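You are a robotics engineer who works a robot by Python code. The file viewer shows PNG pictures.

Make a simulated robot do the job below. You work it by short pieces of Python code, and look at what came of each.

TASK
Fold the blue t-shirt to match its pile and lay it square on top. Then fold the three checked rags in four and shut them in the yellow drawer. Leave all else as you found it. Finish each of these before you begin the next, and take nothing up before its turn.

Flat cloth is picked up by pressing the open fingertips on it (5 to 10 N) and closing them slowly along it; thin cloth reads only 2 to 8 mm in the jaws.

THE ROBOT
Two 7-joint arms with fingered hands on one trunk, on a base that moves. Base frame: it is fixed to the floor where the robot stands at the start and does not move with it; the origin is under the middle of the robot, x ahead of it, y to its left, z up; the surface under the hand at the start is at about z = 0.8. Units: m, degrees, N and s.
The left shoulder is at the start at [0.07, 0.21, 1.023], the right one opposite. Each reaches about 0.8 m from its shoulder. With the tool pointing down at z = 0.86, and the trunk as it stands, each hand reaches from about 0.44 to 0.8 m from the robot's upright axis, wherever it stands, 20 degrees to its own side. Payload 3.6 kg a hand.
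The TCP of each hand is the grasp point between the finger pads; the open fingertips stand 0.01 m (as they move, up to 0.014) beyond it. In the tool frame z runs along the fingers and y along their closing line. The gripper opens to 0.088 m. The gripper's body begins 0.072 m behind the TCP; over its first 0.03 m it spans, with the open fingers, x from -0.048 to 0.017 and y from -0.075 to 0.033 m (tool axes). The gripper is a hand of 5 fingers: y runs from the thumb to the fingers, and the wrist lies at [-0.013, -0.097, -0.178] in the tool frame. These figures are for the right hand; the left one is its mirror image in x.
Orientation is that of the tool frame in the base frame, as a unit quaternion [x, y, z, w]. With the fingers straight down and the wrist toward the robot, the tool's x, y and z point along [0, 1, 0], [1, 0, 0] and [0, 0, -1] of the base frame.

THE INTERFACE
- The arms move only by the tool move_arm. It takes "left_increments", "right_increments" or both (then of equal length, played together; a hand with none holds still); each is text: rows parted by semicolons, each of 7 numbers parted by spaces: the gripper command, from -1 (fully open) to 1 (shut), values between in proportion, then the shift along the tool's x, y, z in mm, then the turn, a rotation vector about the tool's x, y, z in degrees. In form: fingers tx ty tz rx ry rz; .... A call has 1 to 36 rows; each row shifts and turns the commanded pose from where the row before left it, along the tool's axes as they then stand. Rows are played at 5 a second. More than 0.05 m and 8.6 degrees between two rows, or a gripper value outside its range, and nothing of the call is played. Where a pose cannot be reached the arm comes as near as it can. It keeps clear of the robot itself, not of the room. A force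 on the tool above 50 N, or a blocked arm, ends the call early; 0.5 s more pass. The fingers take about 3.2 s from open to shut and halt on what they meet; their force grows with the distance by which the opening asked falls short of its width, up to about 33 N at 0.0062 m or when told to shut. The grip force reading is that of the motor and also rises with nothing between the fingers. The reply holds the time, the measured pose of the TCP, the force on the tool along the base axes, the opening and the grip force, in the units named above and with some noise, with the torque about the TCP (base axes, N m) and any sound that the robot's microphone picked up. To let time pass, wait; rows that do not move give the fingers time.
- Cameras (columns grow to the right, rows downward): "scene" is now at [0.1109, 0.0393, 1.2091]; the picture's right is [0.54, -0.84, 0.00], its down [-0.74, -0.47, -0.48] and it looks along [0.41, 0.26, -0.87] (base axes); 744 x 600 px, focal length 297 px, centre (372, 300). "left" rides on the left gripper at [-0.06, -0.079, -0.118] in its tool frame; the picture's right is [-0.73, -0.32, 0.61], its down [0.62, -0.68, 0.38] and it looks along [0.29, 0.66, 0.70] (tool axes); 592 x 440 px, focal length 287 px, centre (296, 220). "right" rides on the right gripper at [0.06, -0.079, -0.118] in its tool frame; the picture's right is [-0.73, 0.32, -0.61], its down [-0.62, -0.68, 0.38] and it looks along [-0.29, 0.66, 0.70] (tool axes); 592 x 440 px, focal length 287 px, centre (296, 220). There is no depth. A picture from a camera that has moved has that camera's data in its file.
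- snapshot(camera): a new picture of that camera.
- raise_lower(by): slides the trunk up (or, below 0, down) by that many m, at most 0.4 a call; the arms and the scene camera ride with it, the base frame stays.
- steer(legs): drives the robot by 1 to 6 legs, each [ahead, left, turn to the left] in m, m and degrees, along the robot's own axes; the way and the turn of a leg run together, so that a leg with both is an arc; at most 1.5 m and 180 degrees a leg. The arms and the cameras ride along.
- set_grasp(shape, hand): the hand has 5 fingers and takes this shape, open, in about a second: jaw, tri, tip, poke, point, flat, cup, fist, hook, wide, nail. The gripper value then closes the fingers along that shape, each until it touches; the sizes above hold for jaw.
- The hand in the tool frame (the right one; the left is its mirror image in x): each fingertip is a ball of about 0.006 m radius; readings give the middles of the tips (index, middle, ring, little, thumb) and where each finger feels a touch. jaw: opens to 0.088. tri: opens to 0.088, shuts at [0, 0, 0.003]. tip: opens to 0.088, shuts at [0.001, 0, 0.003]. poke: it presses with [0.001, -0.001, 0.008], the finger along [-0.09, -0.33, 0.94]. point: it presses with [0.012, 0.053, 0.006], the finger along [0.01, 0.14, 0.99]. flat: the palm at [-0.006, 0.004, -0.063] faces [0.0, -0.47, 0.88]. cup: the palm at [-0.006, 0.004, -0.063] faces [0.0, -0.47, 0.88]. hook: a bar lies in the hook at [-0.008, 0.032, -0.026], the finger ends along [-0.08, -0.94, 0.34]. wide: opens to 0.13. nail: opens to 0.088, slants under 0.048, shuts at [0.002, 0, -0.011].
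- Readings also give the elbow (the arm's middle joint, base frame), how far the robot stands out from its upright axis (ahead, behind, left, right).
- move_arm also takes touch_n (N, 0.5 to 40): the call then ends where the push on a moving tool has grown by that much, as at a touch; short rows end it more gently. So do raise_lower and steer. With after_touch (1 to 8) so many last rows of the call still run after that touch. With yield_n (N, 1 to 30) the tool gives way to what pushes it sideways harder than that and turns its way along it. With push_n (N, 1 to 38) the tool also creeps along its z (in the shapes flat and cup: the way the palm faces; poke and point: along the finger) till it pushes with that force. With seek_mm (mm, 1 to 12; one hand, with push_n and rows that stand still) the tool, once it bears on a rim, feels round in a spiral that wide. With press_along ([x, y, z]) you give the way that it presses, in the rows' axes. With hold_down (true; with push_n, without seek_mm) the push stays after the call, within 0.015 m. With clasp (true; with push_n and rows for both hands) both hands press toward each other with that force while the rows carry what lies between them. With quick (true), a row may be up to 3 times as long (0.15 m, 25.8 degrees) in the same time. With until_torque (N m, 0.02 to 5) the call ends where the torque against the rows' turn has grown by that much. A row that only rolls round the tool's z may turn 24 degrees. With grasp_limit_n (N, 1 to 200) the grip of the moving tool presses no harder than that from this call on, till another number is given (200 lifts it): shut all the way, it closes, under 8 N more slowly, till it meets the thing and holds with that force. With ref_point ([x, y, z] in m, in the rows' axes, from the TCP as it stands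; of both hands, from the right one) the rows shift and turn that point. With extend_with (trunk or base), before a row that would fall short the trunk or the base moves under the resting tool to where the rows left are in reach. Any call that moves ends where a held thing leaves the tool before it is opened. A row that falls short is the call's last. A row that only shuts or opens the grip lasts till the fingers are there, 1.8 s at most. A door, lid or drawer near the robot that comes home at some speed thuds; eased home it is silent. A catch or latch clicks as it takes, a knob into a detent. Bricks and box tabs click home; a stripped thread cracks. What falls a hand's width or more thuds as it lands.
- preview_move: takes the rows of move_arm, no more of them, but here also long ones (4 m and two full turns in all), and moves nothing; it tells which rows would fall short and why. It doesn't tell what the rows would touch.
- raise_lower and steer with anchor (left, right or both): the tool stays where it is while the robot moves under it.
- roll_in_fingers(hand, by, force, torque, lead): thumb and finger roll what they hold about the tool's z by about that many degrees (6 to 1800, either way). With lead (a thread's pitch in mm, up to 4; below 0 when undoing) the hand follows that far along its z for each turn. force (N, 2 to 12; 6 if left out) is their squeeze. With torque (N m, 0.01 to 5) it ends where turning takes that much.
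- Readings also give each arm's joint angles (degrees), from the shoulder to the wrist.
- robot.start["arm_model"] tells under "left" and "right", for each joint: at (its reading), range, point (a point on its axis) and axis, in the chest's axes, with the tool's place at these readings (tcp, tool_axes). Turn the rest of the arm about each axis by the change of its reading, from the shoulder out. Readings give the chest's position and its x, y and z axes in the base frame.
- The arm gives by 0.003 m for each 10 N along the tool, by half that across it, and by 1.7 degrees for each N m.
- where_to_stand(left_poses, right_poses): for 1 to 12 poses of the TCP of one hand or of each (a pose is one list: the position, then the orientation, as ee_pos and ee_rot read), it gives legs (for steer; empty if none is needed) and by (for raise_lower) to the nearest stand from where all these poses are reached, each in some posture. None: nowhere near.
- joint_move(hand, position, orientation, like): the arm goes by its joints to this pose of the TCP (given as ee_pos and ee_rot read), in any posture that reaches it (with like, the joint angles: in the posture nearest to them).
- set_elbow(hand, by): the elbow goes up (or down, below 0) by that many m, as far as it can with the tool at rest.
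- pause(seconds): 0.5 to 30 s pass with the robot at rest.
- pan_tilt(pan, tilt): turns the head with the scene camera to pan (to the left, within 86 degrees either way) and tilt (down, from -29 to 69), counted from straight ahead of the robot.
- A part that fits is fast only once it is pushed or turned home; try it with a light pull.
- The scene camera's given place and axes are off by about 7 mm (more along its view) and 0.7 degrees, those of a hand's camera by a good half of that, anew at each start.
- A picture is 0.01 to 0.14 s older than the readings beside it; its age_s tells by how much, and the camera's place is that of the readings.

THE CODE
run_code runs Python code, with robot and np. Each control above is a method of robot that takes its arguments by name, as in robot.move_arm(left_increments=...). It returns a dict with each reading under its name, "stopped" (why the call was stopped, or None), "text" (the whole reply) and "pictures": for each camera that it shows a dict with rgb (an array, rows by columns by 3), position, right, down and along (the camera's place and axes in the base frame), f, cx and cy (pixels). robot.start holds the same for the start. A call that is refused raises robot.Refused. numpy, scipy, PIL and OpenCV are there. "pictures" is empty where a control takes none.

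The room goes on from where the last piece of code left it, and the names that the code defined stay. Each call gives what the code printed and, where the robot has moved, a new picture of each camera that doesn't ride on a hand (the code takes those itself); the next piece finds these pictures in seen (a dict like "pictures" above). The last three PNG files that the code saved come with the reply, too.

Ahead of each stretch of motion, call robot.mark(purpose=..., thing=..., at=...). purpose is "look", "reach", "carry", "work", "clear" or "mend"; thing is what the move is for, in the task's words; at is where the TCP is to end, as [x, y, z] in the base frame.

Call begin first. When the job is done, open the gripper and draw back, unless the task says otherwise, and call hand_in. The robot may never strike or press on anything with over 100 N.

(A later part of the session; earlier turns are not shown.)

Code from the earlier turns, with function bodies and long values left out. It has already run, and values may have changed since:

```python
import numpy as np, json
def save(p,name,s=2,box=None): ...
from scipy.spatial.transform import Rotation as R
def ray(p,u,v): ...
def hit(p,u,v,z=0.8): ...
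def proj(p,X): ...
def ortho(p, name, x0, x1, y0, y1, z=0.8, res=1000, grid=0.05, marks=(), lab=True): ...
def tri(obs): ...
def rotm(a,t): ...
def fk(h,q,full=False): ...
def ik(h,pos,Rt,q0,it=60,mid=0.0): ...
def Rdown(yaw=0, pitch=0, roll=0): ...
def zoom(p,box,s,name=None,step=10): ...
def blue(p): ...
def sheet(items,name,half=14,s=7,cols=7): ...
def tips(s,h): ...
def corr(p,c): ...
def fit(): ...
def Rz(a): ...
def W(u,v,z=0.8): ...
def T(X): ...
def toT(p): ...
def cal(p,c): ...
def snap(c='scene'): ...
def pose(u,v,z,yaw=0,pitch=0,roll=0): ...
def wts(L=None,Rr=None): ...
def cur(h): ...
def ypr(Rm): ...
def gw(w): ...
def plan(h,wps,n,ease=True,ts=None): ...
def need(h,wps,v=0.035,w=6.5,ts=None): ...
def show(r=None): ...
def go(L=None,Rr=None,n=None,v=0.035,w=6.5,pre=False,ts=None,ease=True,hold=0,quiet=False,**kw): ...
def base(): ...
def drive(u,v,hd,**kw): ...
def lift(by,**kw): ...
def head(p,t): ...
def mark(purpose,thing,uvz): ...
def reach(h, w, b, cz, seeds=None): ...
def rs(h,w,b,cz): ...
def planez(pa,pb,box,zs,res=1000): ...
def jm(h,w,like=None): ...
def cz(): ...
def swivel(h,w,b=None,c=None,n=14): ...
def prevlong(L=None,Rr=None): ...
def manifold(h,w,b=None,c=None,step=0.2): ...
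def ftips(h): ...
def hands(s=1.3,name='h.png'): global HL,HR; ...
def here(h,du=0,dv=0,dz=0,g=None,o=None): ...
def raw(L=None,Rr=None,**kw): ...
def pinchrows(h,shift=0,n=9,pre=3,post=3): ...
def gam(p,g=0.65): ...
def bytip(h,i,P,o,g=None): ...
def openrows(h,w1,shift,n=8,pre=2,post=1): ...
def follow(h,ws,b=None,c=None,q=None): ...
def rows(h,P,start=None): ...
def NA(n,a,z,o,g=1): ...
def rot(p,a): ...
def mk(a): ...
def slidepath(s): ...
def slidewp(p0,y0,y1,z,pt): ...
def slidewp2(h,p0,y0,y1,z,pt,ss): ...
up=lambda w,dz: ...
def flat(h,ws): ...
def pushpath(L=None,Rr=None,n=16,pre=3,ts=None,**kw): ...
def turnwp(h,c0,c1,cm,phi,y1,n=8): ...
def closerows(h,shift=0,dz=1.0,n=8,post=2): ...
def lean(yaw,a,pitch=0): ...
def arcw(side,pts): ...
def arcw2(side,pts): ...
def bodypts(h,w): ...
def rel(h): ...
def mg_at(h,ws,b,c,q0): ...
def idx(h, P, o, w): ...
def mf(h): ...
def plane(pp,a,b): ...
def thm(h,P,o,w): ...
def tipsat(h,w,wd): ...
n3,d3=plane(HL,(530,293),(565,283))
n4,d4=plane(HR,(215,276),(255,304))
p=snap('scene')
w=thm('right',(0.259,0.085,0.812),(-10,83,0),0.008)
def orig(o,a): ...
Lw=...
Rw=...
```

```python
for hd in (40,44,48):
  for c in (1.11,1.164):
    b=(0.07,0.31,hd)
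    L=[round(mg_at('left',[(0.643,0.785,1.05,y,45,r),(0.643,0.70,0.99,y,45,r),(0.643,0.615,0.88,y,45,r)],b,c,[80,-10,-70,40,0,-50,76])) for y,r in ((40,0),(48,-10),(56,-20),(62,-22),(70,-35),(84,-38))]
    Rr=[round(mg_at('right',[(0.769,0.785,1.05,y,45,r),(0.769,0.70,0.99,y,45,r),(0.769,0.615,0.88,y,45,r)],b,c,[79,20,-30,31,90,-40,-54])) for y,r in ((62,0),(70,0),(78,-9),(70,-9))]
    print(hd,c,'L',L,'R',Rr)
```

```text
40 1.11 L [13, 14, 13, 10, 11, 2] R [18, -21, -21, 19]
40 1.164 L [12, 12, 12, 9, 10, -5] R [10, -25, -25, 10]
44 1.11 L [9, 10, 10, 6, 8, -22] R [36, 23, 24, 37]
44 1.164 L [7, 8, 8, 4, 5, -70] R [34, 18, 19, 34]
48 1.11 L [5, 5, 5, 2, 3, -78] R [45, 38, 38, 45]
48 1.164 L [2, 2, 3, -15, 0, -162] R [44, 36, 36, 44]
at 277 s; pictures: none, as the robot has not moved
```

```python
Lw=[(0.275,0.211,0.875,-38,76,-6,1),(0.33,0.212,0.945,-35,60,-14,1),(0.385,0.212,1.0,-33,48,-19,1),(0.395,0.212,1.035,-33,46,-20,1)]
Rw=[(0.278,0.085,0.875,-9,75,-2,1),(0.333,0.085,0.945,-9,58,-5,1),(0.388,0.085,1.0,-10,46,-8,1),(0.398,0.085,1.035,-10,45,-8,1)]
go(L=Lw,Rr=Rw,v=0.018,hold=2)
p=snap('scene'); hands()
```

```text
t 281.8 stopped None {}
  left [0.3961 0.2132 1.0358] [-32.9  46.1 -20.2] F [0.3 0.9 1. ] w 0.0 gf 32.9 q [70.1, 59.9, -80.9, 111.3, 5.1, -2.8, 86.6] elb [0.08 0.58 1.11]
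  right [0.3975 0.0836 1.0354] [-10.4  45.1  -7.6] F [ 3.2  0.  -1.3] w 0.0033 gf 33.2 q [27.7, -4.9, -40.3, 112.6, -49.4, -81.0, 36.3] elb [ 0.06 -0.04  0.9 ]
at 282 s; pictures: scene, h.png
```

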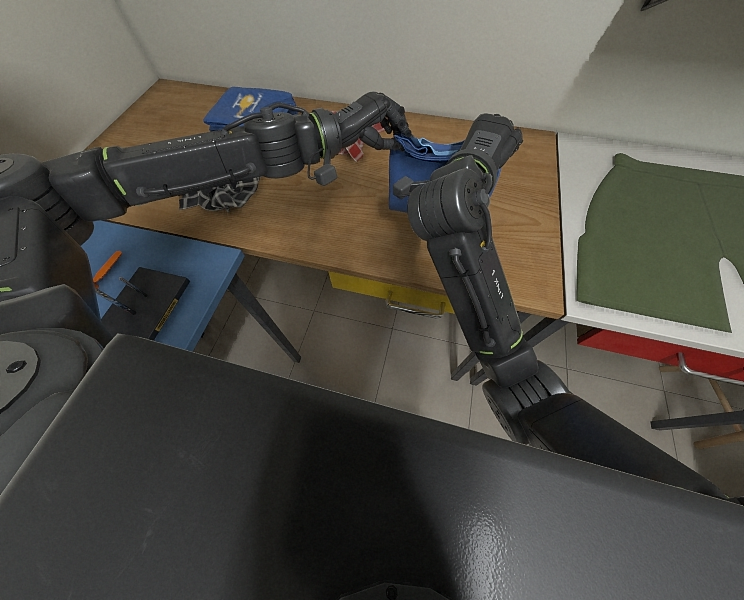

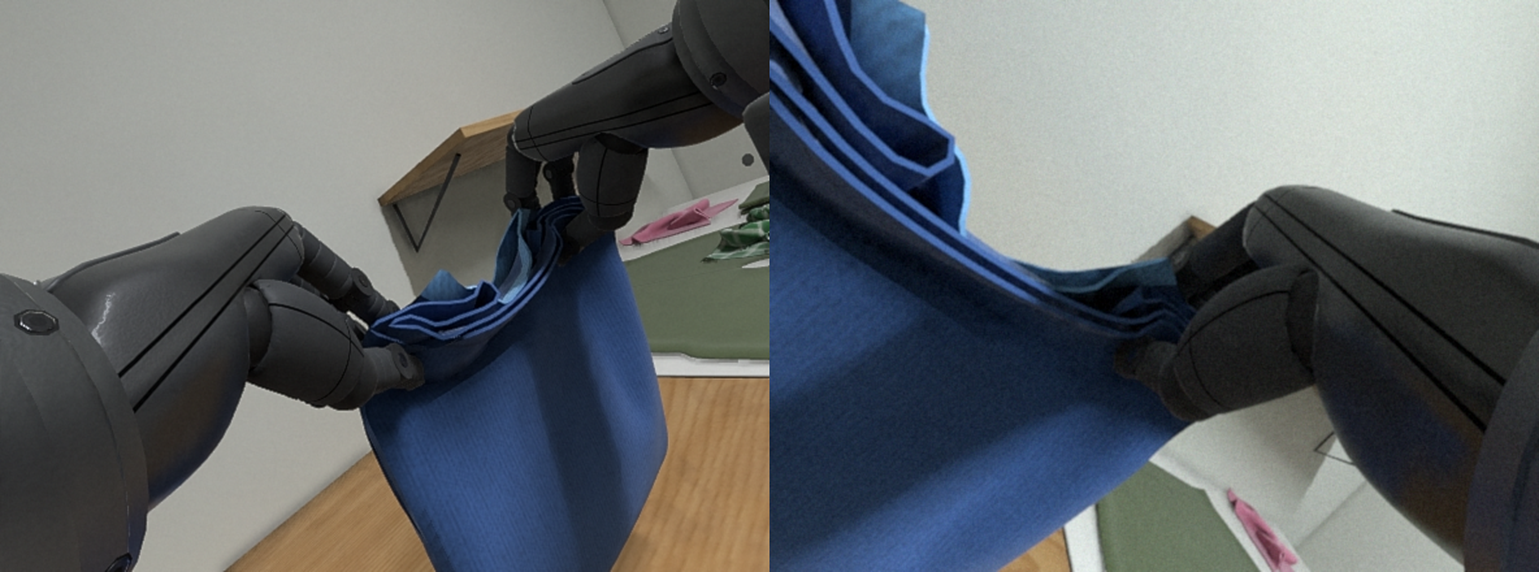

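```python
HS=0.0645
def pair(h,u,v,z,A,pt=45,k=1,g=1,sep=HS):
    sg=1 if h=='left' else -1; a=np.radians(A)
    return (u-sg*sep*np.sin(a),v+sg*sep*np.cos(a),z,*((A-33,pt+1,-20) if sg>0 else (A-10-6*k,pt,-8)),g)
pp=[(0.46,0.09,1.065,20,45,0.3),(0.56,-0.005,1.085,46.6,45,1)]
Lw=[pair('left',*x) for x in pp]; Rw=[pair('right',*x) for x in pp]
follow('left',Lw); follow('right',Rw)
r=go(L=Lw,Rr=Rw,v=0.018,w=4,pre=True)
if 'every row' in r['text']:
    go(L=Lw,Rr=Rw,v=0.018,w=4)
    p=snap('scene'); hands()
```

```text
left [0.438, 0.151, 1.065, -13.0, 46.0, -20.0] [ 63  41 -67 112   5 -39  80] err 0.000 mg 32 elb [0.13 0.51 1.06] wr [0.27 0.26 1.11]
   left [0.513, 0.039, 1.085, 13.6, 46.0, -20.0] [ 61   0 -57  80 -20 -67  76] err 0.000 mg 14 elb [0.18 0.31 1.03] wr [0.32 0.07 1.13]
   right [0.482, 0.029, 1.065, 8.2, 45.0, -8.0] [ 39  10 -29 106 -12 -63  27] err 0.000 mg 18 elb [ 0.11 -0.13  0.94] wr [0.29 0.01 1.12]
   right [0.607, -0.049, 1.085, 30.6, 45.0, -8.0] [ 65  27 -42  64  61 -27 -14] err 0.000 mg 49 elb [ 0.16 -0.21  1.06] wr [ 0.43 -0.14  1.14]
19 rows: every row is in reach
left fingertips at the last pose, as now bent (base frame): [[0.507, 0.129, 1.087], [0.501, 0.146, 1.082], [0.494, 0.156, 1.077], [0.484, 0.168, 1.082], [0.495, 0.13, 1.076]]
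right fingertips at the last pose, as now bent (base frame): [[0.611, 0.074, 1.089], [0.616, 0.064, 1.089], [0.62, 0.046, 1.089], [0.622, 0.033, 1.098], [0.603, 0.063, 1.08]]
t 287.3 stopped None {}
  left [0.5135 0.0387 1.0834] [ 13.   45.8 -19.4] F [0.9 1.1 1.8] w 0.0 gf 32.9 q [75.0, 6.2, -76.4, 82.0, -8.1, -71.9, 91.9] elb [0.2  0.34 1.09]
  right [ 0.6073 -0.0493  1.0849] [30.1 44.7 -7.7] F [ 1.3 -1.9  1.6] w 0.0033 gf 33.1 q [63.3, 26.8, -38.7, 66.6, 57.1, -29.2, -12.2] elb [ 0.16 -0.21  1.06]
at 288 s; pictures: scene, h.png
```

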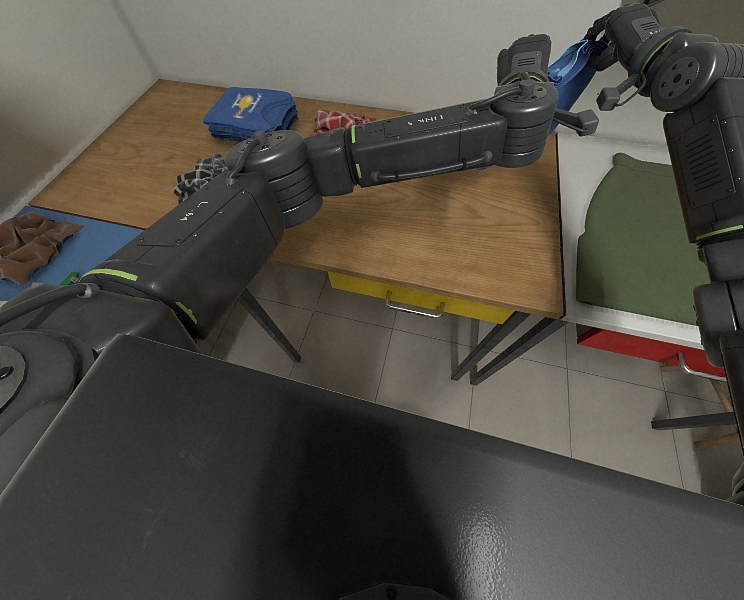

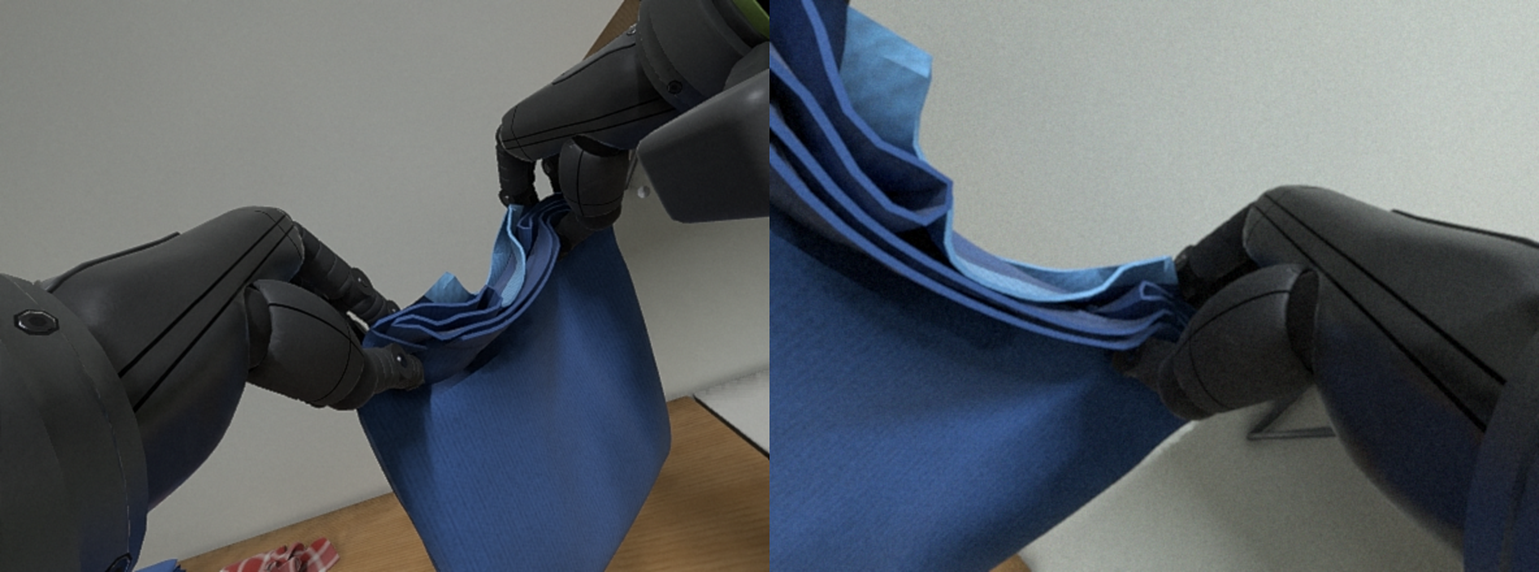

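```python
mark('carry','blue t-shirt',(0.707,0.72,1.085))
drive(0.07,0.31,43)
head(-10,45)
show(); print(cz())
p=snap('scene'); hands()
print(p['position'])
```

```text
base [ 0.067  0.307 43.6  ] None [0.8, 0.27, 0.28, 0.41]
t 292.1 stopped None {}
  left [0.6165 0.7226 1.0836] [ 57.4  45.8 -19.4] F [-0.   1.5  2. ] w 0.0 gf 33.5 q [75.0, 6.1, -76.3, 81.8, -8.1, -72.3, 91.9] elb [0.19 0.72 1.09]
  right [0.7447 0.7233 1.0847] [74.5 44.9 -7.7] F [ 2.2 -0.6  1.6] w 0.0027 gf 32.7 q [63.3, 26.9, -38.9, 66.4, 58.6, -29.0, -13.3] elb [0.54 0.3  1.06]
1.1637
[0.17633685 0.39840894 1.36774916]
at 292 s; pictures: scene, h.png
```

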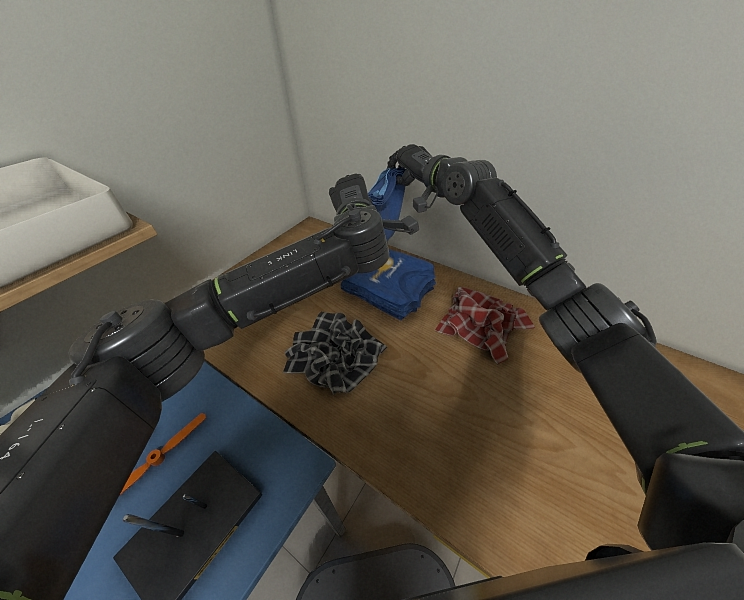

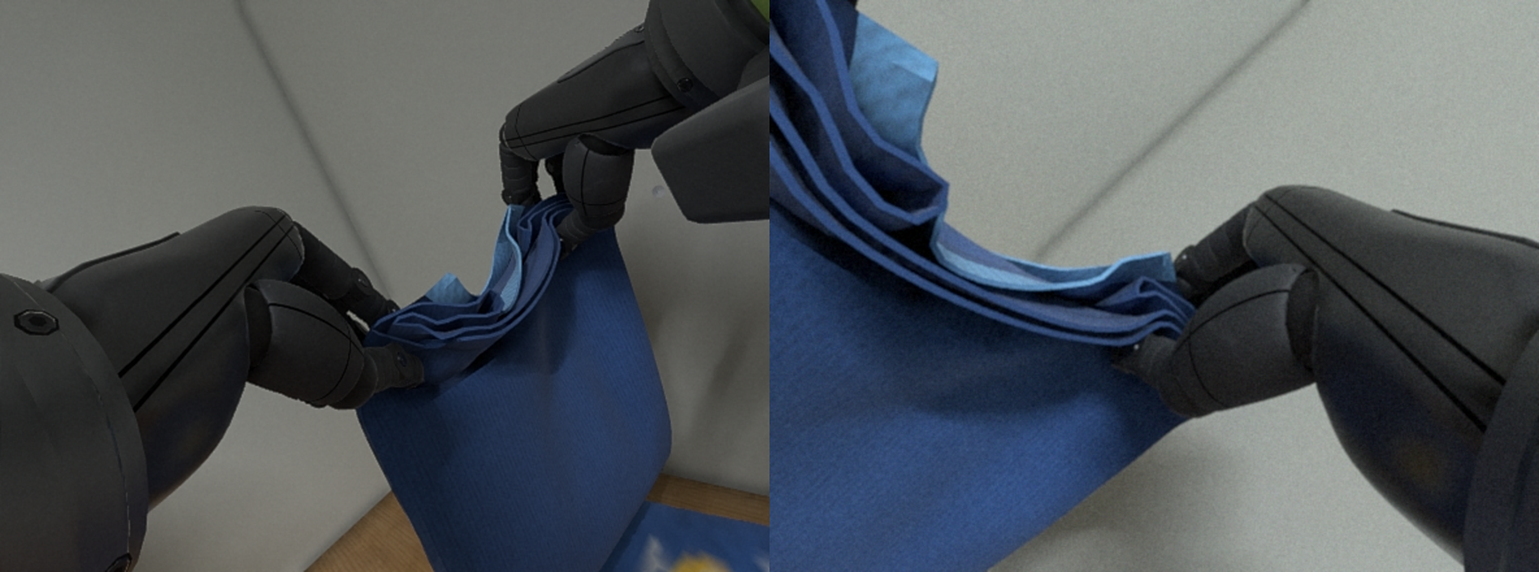

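```python
ortho(gam(p),'o.png',0.55,0.87,0.53,0.89,0.856,res=2400,grid=0.02)
zoom(gam(p),(320,130,470,330),5,'s.png')
zoom(gam(HL),(260,140,592,440),3,'a.png',20)
```

```text
at 292 s; pictures: o.png, s.png, a.png
```

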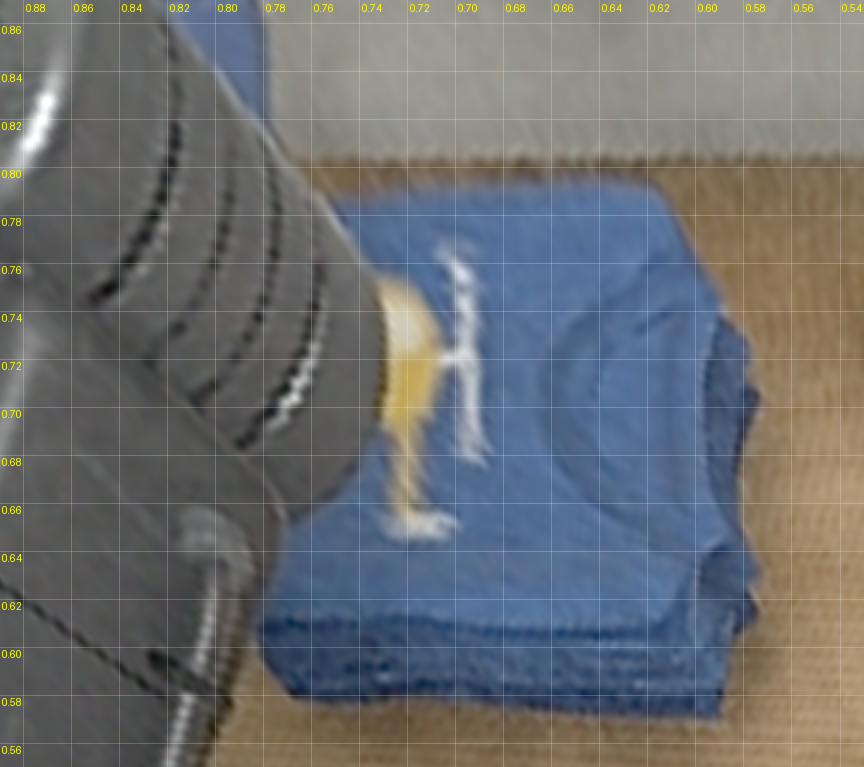

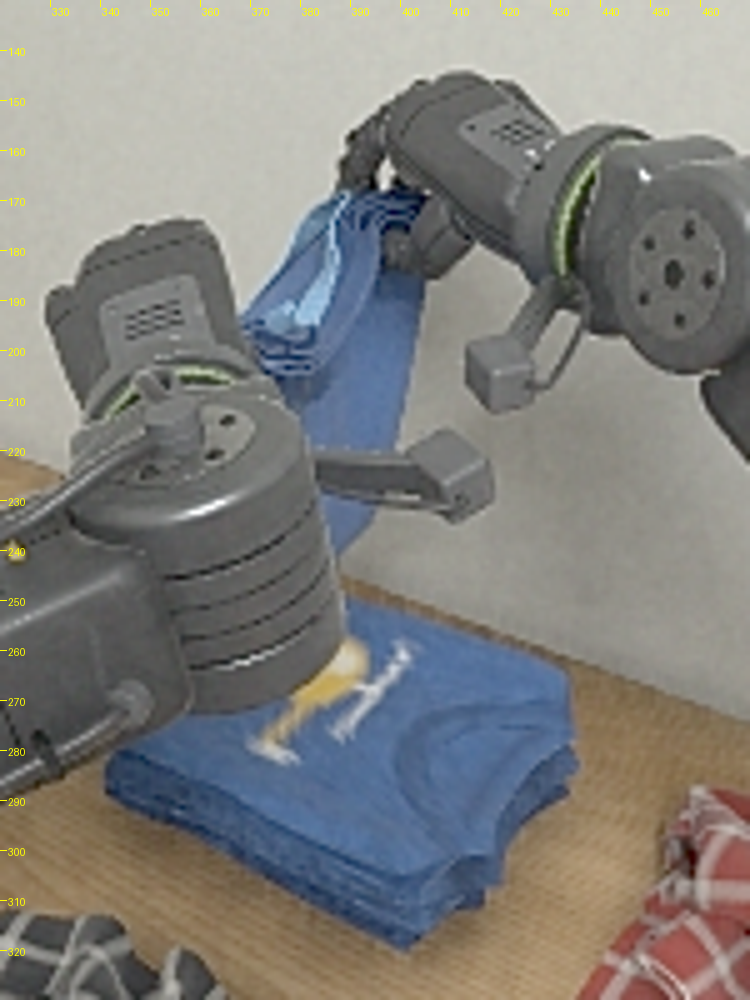

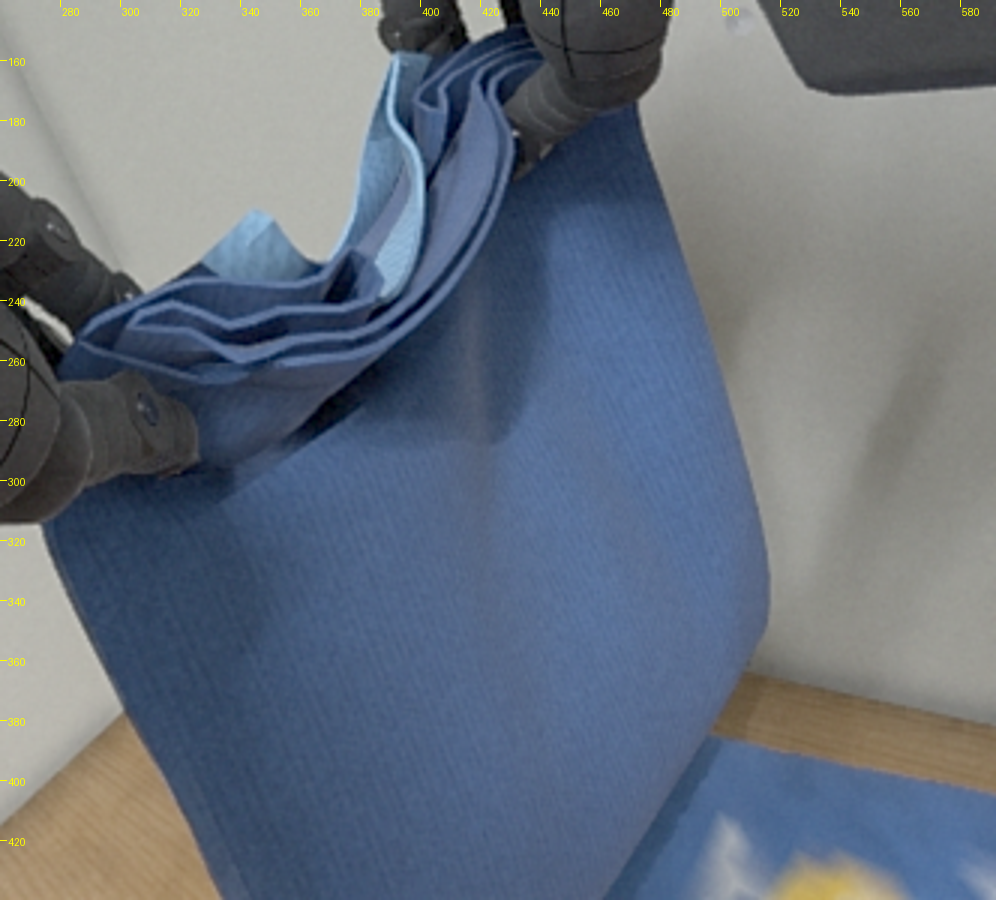

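```python
X,e=tri([(HL,516,347),(p,394.5,233)]); print(np.round(X,3),e)
def atv(pp,a,b,v):
    d=ray(pp,a,b); o=np.array(pp['position']); return np.round(o+d*(v-o[1])/d[1],3)
for uv in [(516,347),(463,440),(332,440),(300,370),(275,315),(495,250),(472,175)]:
    print(uv,[atv(HL,*uv,v) for v in (X[1]-0.01,X[1],X[1]+0.01)])
print('pile far corner',np.round(hit(HL,497,385,0.856),3), 'pile near bottom',np.round(hit(p,401,320,0.8),3),np.round(hit(p,341.5,288,0.81),3))
print(np.round(ftips('left'),3)); print(np.round(ftips('right'),3))
```

```text
[0.735 0.709 0.953] [array([-1.3, -0.8]), array([0.2, 0.3])]
(516, 347) [array([0.721, 0.699, 0.965]), array([0.736, 0.709, 0.952]), array([0.751, 0.719, 0.938])]
(463, 440) [array([0.644, 0.699, 0.963]), array([0.653, 0.709, 0.95 ]), array([0.661, 0.719, 0.937])]
(332, 440) [array([0.581, 0.699, 1.023]), array([0.584, 0.709, 1.015]), array([0.586, 0.719, 1.006])]
(300, 370) [array([0.583, 0.699, 1.056]), array([0.586, 0.709, 1.05 ]), array([0.589, 0.719, 1.045])]
(275, 315) [array([0.584, 0.699, 1.081]), array([0.587, 0.709, 1.078]), array([0.59 , 0.719, 1.075])]
(495, 250) [array([0.748, 0.699, 1.025]), array([0.765, 0.709, 1.017]), array([0.782, 0.719, 1.009])]
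(472, 175) [array([0.762, 0.699, 1.079]), array([0.781, 0.709, 1.075]), array([0.799, 0.719, 1.072])]
pile far corner [0.783 0.778 0.856] pile near bottom [0.615 0.612 0.8  ] [0.618 0.802 0.81 ]
[[0.627 0.724 1.087]
 [0.612 0.735 1.082]
 [0.602 0.74  1.078]
 [0.586 0.745 1.081]
 [0.617 0.719 1.077]]
[[0.743 0.735 1.09 ]
 [0.753 0.729 1.089]
 [0.767 0.715 1.088]
 [0.775 0.706 1.098]
 [0.741 0.723 1.082]]
at 292 s; pictures: none, as the robot has not moved
```

```python
pp=[(0.697,0.775,1.065,90),(0.699,0.79,1.035,90),(0.699,0.782,1.018,90)]
Lw=[pair('left',*x) for x in pp]; Rw=[pair('right',*x) for x in pp]
full=pp+[(0.699,0.742,1.0,90),(0.699,0.695,0.968,90),(0.699,0.655,0.93,90),(0.699,0.622,0.88,90)]
prevlong([pair('left',*x) for x in full],[pair('right',*x) for x in full])
go(L=Lw,Rr=Rw,v=0.012,hold=2)
p=snap('scene'); hands()
zoom(gam(p),(300,130,470,330),5,'s.png')
```

```text
every row is in reach
t 295.8 stopped None {}
  left [0.6346 0.7826 1.0179] [ 57.5  46.1 -20.4] F [-0.2  1.4  2.1] w 0.0 gf 33.6 q [70.6, 6.3, -77.7, 67.5, -14.9, -57.0, 99.2] elb [0.18 0.72 1.07]
  right [0.7638 0.7841 1.017 ] [74.3 45.  -8.5] F [ 2.  -0.3  1.7] w 0.0027 gf 33.2 q [68.6, 10.0, -33.7, 32.3, 85.7, -20.1, -57.4] elb [0.5  0.38 1.07]
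at 296 s; pictures: scene, h.png, s.png
```

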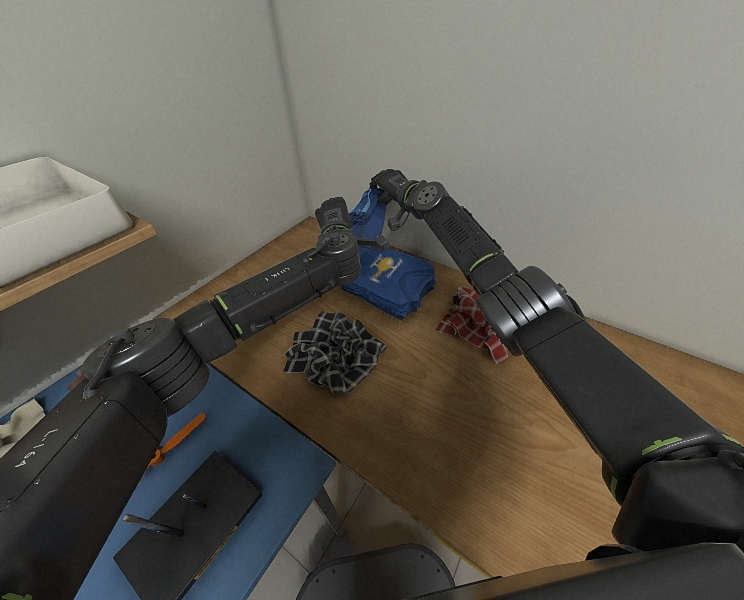

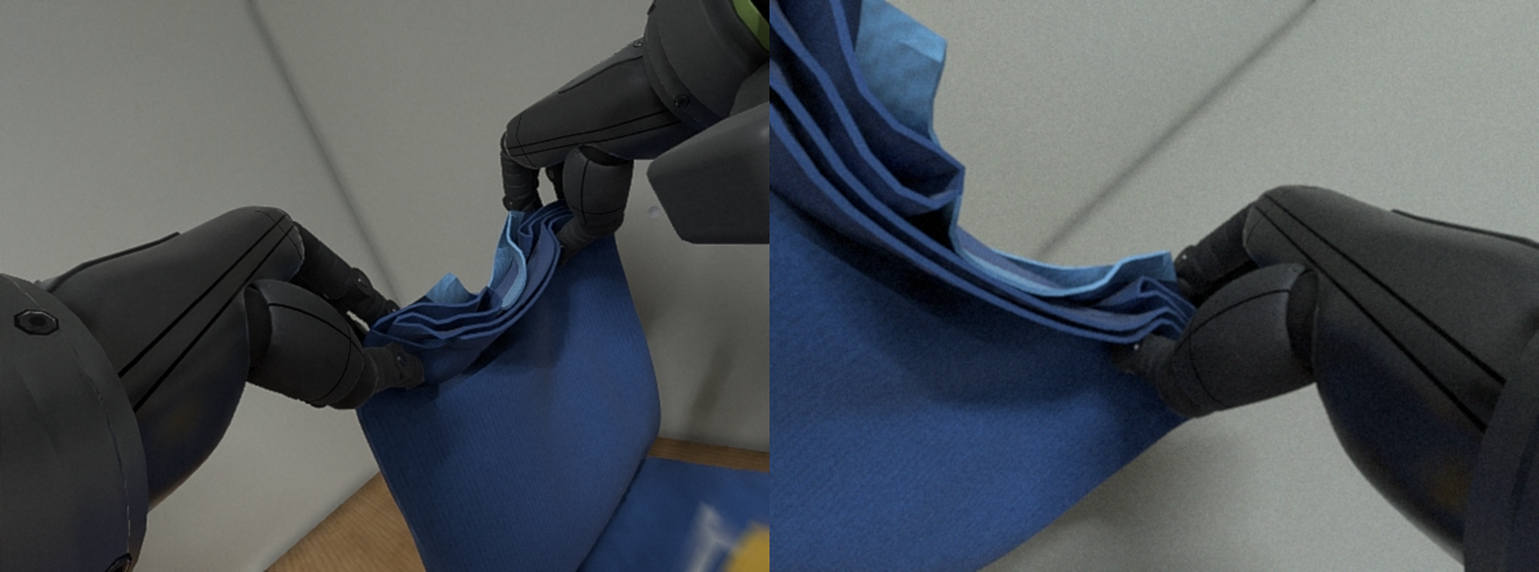

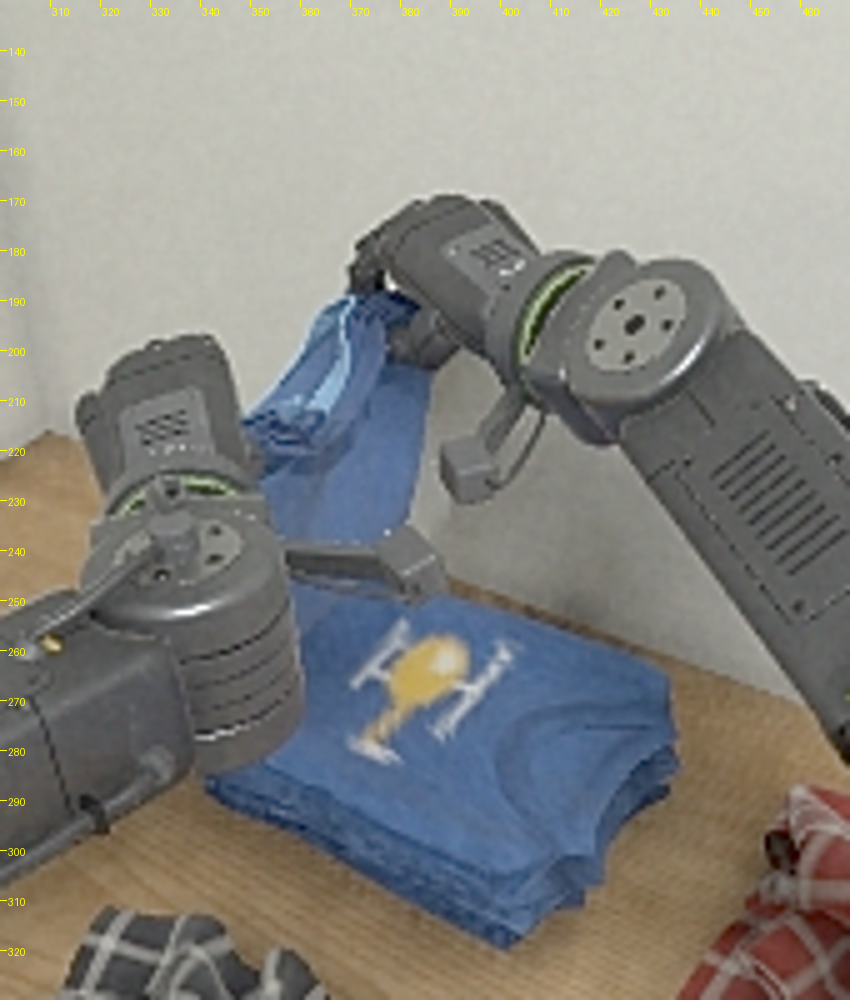

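```python
zoom(gam(HL),(400,260,592,440),5,'a.png',10)
for uv in [(497,353),(484,376),(465,410),(446,439),(507,325)]:
    print(uv,np.round(hit(HL,*uv,0.857),3),np.round(hit(HL,*uv,0.865),3))
print('skid',np.round(hit(HL,541,390,0.856),3))
```

```text
(497, 353) [0.779 0.801 0.857] [0.77  0.795 0.865]
(484, 376) [0.75  0.8   0.857] [0.742 0.794 0.865]
(465, 410) [0.713 0.798 0.857] [0.707 0.792 0.865]
(446, 439) [0.685 0.799 0.857] [0.68  0.793 0.865]
(507, 325) [0.82  0.807 0.857] [0.809 0.801 0.865]
skid [0.752 0.762 0.856]
at 296 s; pictures: a.png
```

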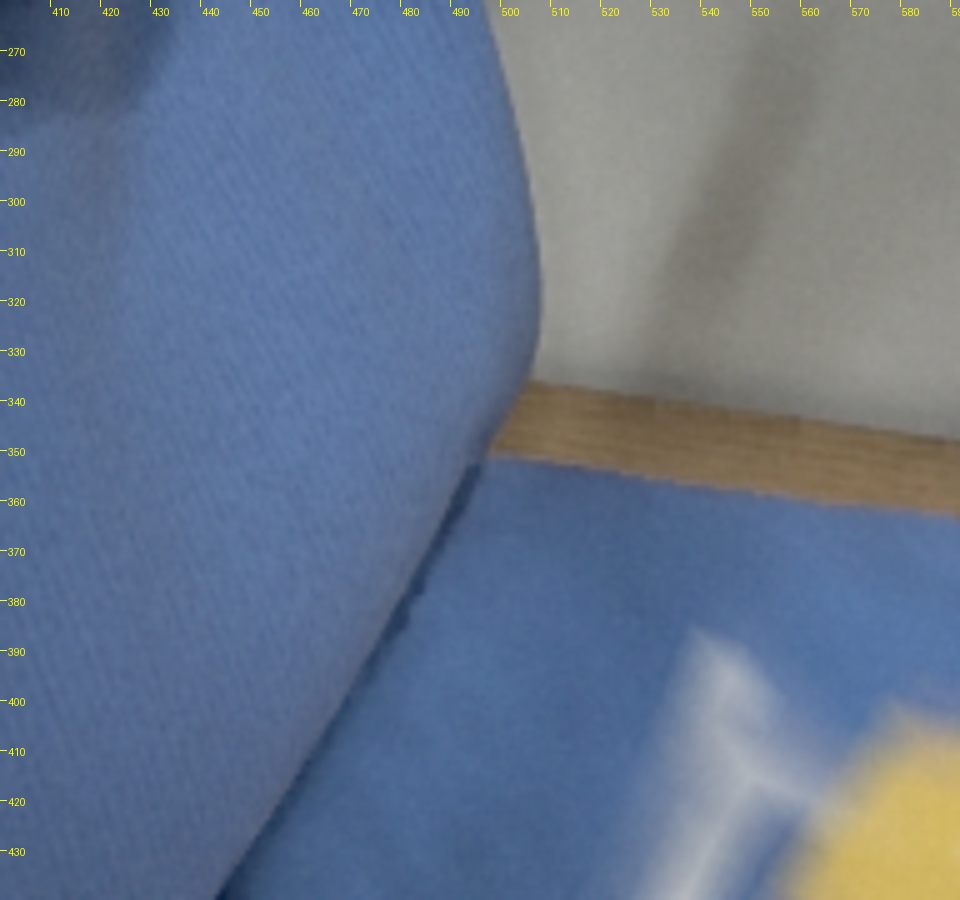

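```python
pp=[(0.699,0.742,1.0,90),(0.699,0.695,0.966,90),(0.699,0.657,0.928,90),(0.699,0.636,0.898,90)]
Lw=[pair('left',*x) for x in pp]; Rw=[pair('right',*x) for x in pp]
follow('left',Lw[-1:]); follow('right',Rw[-1:])
go(L=Lw,Rr=Rw,v=0.014,hold=2)
p=snap('scene'); hands()
zoom(gam(p),(320,200,490,340),6,'s.png')
ortho(gam(p),'o.png',0.55,0.87,0.53,0.89,0.875,res=2400,grid=0.02);
```

```text
left [0.634, 0.636, 0.898, 57.0, 46.0, -20.0] [ 45 -11 -67  60 -47 -59 101] err 0.000 mg 11 elb [0.19 0.59 0.96] wr [0.47 0.52 0.94]
   right [0.764, 0.636, 0.898, 74.0, 45.0, -8.0] [ 38  25 -19  61  91 -24 -66] err 0.000 mg 47 elb [0.49 0.25 0.96] wr [0.7  0.45 0.96]
t 300.1 stopped None {}
  left [0.6338 0.635  0.8978] [ 56.4  45.6 -19.7] F [-0.6  1.2  2.5] w 0.0 gf 33.4 q [57.3, -7.8, -87.2, 62.1, -29.9, -68.5, 111.0] elb [0.2  0.63 1.  ]
  right [0.7618 0.6341 0.8986] [73.4 45.  -7.5] F [ 2.2 -0.   2. ] w 0.0027 gf 32.9 q [38.7, 30.3, -27.9, 64.7, 96.5, -18.5, -62.8] elb [0.5  0.23 0.97]
at 301 s; pictures: scene, h.png, s.png, o.png
```

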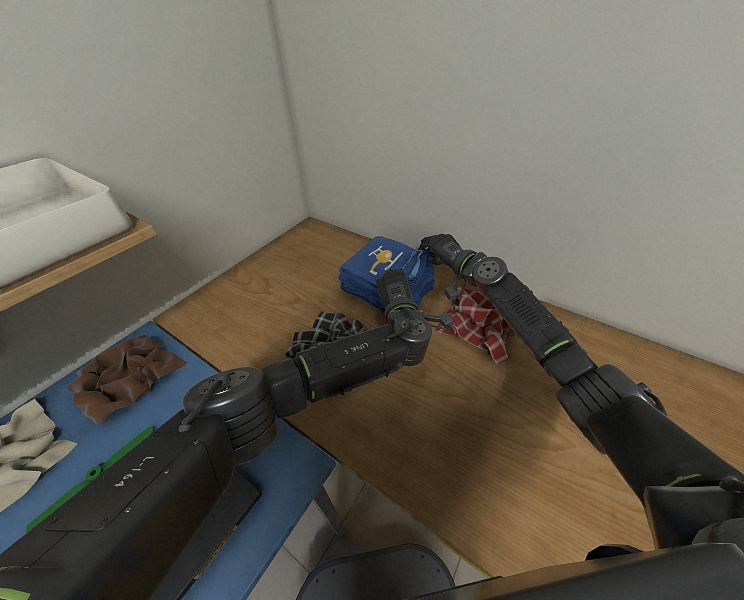

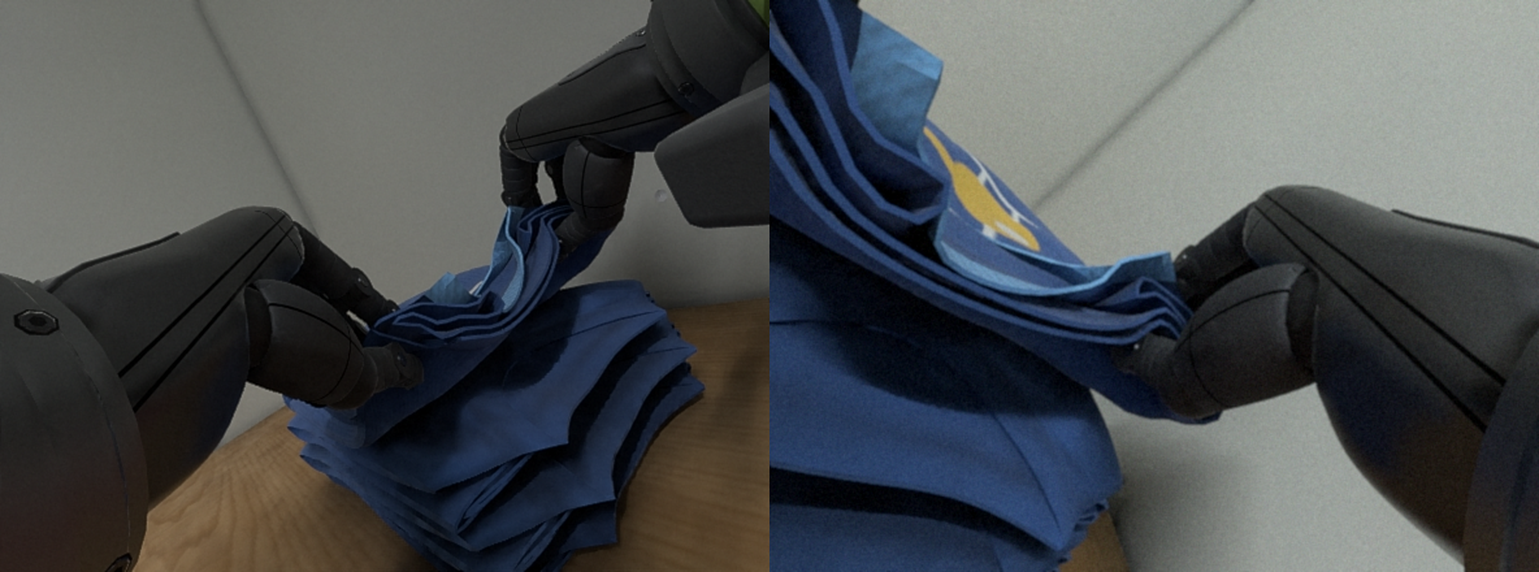

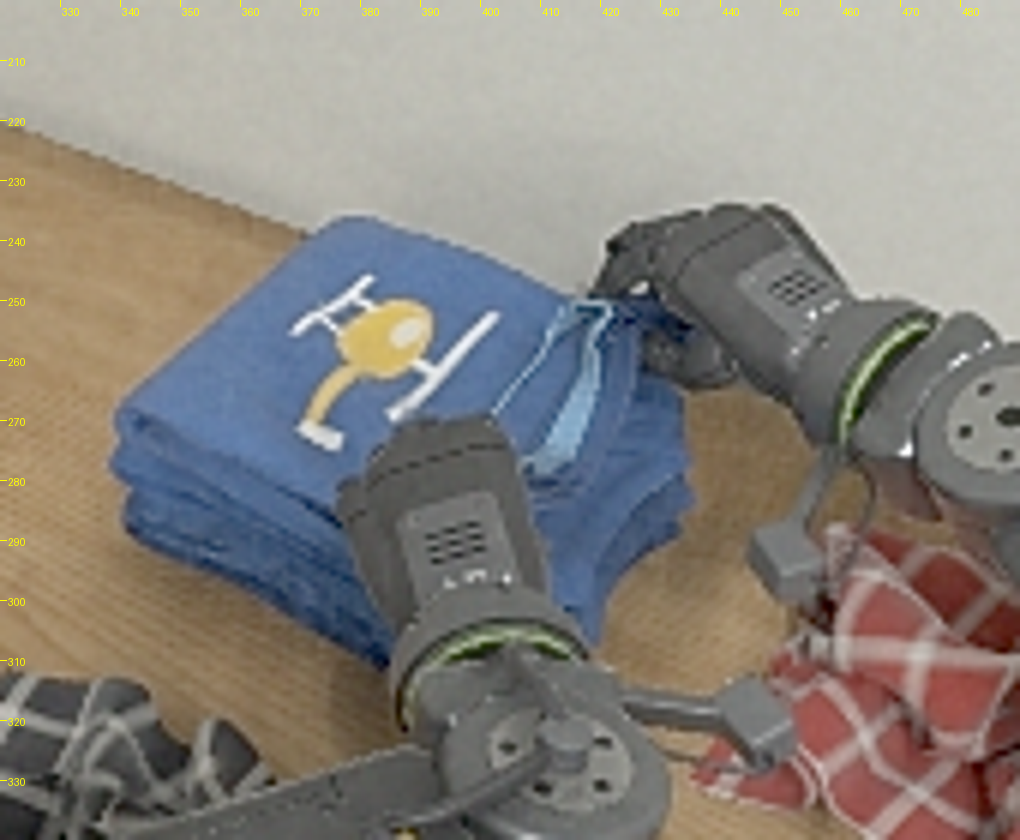

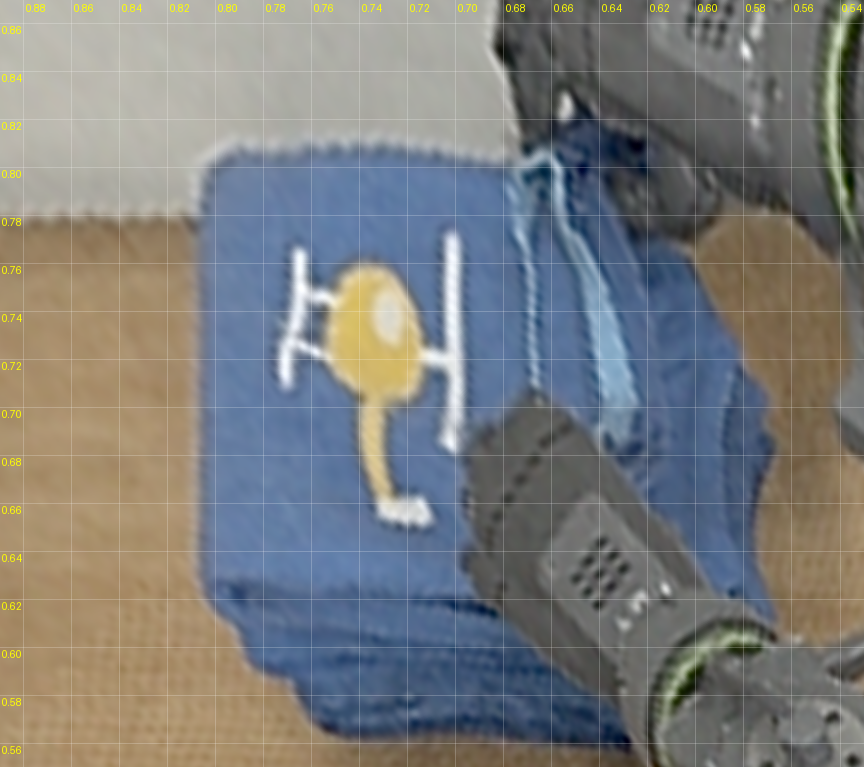

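```python
for h in ('left','right'): print(bodypts(h,pair(h,0.699,0.627,0.877,90)))
def relpile(h):
    w=pair(h,0.699,0.627,0.877,90); o=w[3:6]
    t0=np.array(w[:3])+Rdown(*o)@[0,-0.009,0.003]
    o2=(o[0],o[1]-4,o[2])
    return [w,thm(h,t0+[0,-0.002,-0.001],o,0.03),thm(h,t0+[0,-0.022,0.0],o2,0.04),thm(h,t0+[0,-0.045,0.008],o2,0.04)]
Lw=relpile('left'); Rw=relpile('right')
for h,ws in (('left',Lw),('right',Rw)):
    print(np.round(ws,3)); print(bodypts(h,ws[-1])); follow(h,ws)
```

```text
{'cam': [0.567, 0.493, 0.911], 'wrist': [0.473, 0.512, 0.92], 'b0': [0.519, 0.585, 0.867], 'b1': [0.56, 0.648, 0.945], 'b2': [0.562, 0.539, 0.883], 'b3': [0.602, 0.602, 0.96], 'thumb_open': [0.624, 0.61, 0.855], 'index': [0.647, 0.636, 0.891], 'little': [0.611, 0.66, 0.891]}
{'cam': [0.654, 0.52, 0.898], 'wrist': [0.698, 0.443, 0.934], 'b0': [0.765, 0.504, 0.888], 'b1': [0.787, 0.578, 0.965], 'b2': [0.705, 0.528, 0.882], 'b3': [0.726, 0.602, 0.958], 'thumb_open': [0.758, 0.607, 0.855], 'index': [0.764, 0.644, 0.889], 'little': [0.797, 0.62, 0.903]}
[[  0.634   0.627   0.877  57.     46.    -20.      1.   ]
 [  0.639   0.632   0.885  57.     46.    -20.      0.318]
 [  0.642   0.616   0.888  57.     42.    -20.      0.091]
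 [  0.642   0.593   0.896  57.     42.    -20.      0.091]]
{'cam': [0.575, 0.461, 0.941], 'wrist': [0.482, 0.481, 0.952], 'b0': [0.526, 0.551, 0.893], 'b1': [0.57, 0.619, 0.965], 'b2': [0.569, 0.506, 0.91], 'b3': [0.613, 0.573, 0.982], 'thumb_open': [0.63, 0.575, 0.875], 'index': [0.655, 0.603, 0.909], 'little': [0.618, 0.627, 0.909]}
   left [0.634, 0.627, 0.877, 57.0, 46.0, -20.0] [ 44 -13 -69  55 -50 -58 105] err 0.000 mg 9 elb [0.19 0.58 0.96] wr [0.47 0.51 0.92]
   left [0.639, 0.632, 0.885, 57.0, 46.0, -20.0] [ 44 -14 -66  55 -51 -57 103] err 0.000 mg 9 elb [0.19 0.58 0.96] wr [0.48 0.52 0.93]
   left [0.642, 0.616, 0.888, 57.0, 42.0, -20.0] [ 45 -15 -66  56 -44 -59 100] err 0.000 mg 8 elb [0.2  0.58 0.97] wr [0.48 0.5  0.94]
   left [0.642, 0.593, 0.896, 57.0, 42.0, -20.0] [ 45 -17 -67  57 -45 -62  98] err 0.000 mg 6 elb [0.2  0.57 0.97] wr [0.48 0.48 0.95]
[[ 0.764  0.627  0.877 74.    45.    -8.     1.   ]
 [ 0.766  0.633  0.885 74.    45.    -8.     0.318]
 [ 0.767  0.618  0.888 74.    41.    -8.     0.091]
 [ 0.767  0.595  0.896 74.    41.    -8.     0.091]]
{'cam': [0.658, 0.49, 0.926], 'wrist': [0.703, 0.416, 0.967], 'b0': [0.77, 0.473, 0.915], 'b1': [0.792, 0.552, 0.986], 'b2': [0.709, 0.497, 0.909], 'b3': [0.732, 0.575, 0.979], 'thumb_open': [0.761, 0.574, 0.876], 'index': [0.768, 0.613, 0.906], 'little': [0.801, 0.59, 0.922]}
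   right [0.764, 0.627, 0.877, 74.0, 45.0, -8.0] [ 36  22 -12  59  92 -27 -74] err 0.000 mg 44 elb [0.47 0.26 0.95] wr [0.7  0.44 0.93]
   right [0.766, 0.633, 0.885, 74.0, 45.0, -8.0] [ 37  19  -9  58  87 -29 -73] err 0.000 mg 42 elb [0.47 0.27 0.95] wr [0.7  0.45 0.94]
   right [0.767, 0.618, 0.888, 74.0, 41.0, -8.0] [ 36  23 -12  63  79 -31 -61] err 0.000 mg 46 elb [0.48 0.25 0.95] wr [0.7  0.44 0.96]
   right [0.767, 0.595, 0.896, 74.0, 41.0, -8.0] [ 33  26 -10  68  78 -32 -57] err 0.000 mg 48 elb [0.48 0.23 0.95] wr [0.7  0.42 0.97]
at 301 s; pictures: none, as the robot has not moved
```

```python
go(L=Lw[:1],Rr=Rw[:1],v=0.01)
mark('clear','blue t-shirt',Lw[-1][:3])
go(L=Lw[1:],Rr=Rw[1:],n=18,ts=[0.45,0.75,1.0],ease=False,hold=1)
p=snap('scene'); hands()
zoom(gam(p),(320,200,490,340),6,'s.png')
```

```text
t 305.1 stopped None {}
  left [0.6332 0.6273 0.8803] [ 57.1  46.5 -19.9] F [ 1.2  2.9 11. ] w 0.0 gf 32.8 q [55.3, -10.2, -88.3, 57.5, -33.0, -67.9, 114.0] elb [0.21 0.62 1.  ]
  right [0.7625 0.627  0.8788] [74.7 45.3 -8.4] F [2.6 0.1 4.9] w 0.0027 gf 33.4 q [36.3, 27.1, -22.0, 61.1, 102.0, -21.9, -75.0] elb [0.49 0.24 0.96]
t 309.4 stopped None {}
  left [0.6424 0.5935 0.8968] [ 56.8  41.9 -19.8] F [-0.4  1.   1.6] w 0.039 gf 0.1 q [55.7, -13.7, -84.9, 59.1, -28.1, -70.1, 108.1] elb [0.22 0.6  1.  ]
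  right [0.7681 0.5957 0.8963] [73.9 40.8 -7.9] F [ 2.  -0.1  1.5] w 0.0402 gf 0.1 q [37.7, 38.2, -31.9, 69.8, 93.0, -19.2, -52.8] elb [0.51 0.19 0.98]
at 310 s; pictures: scene, h.png, s.png
```

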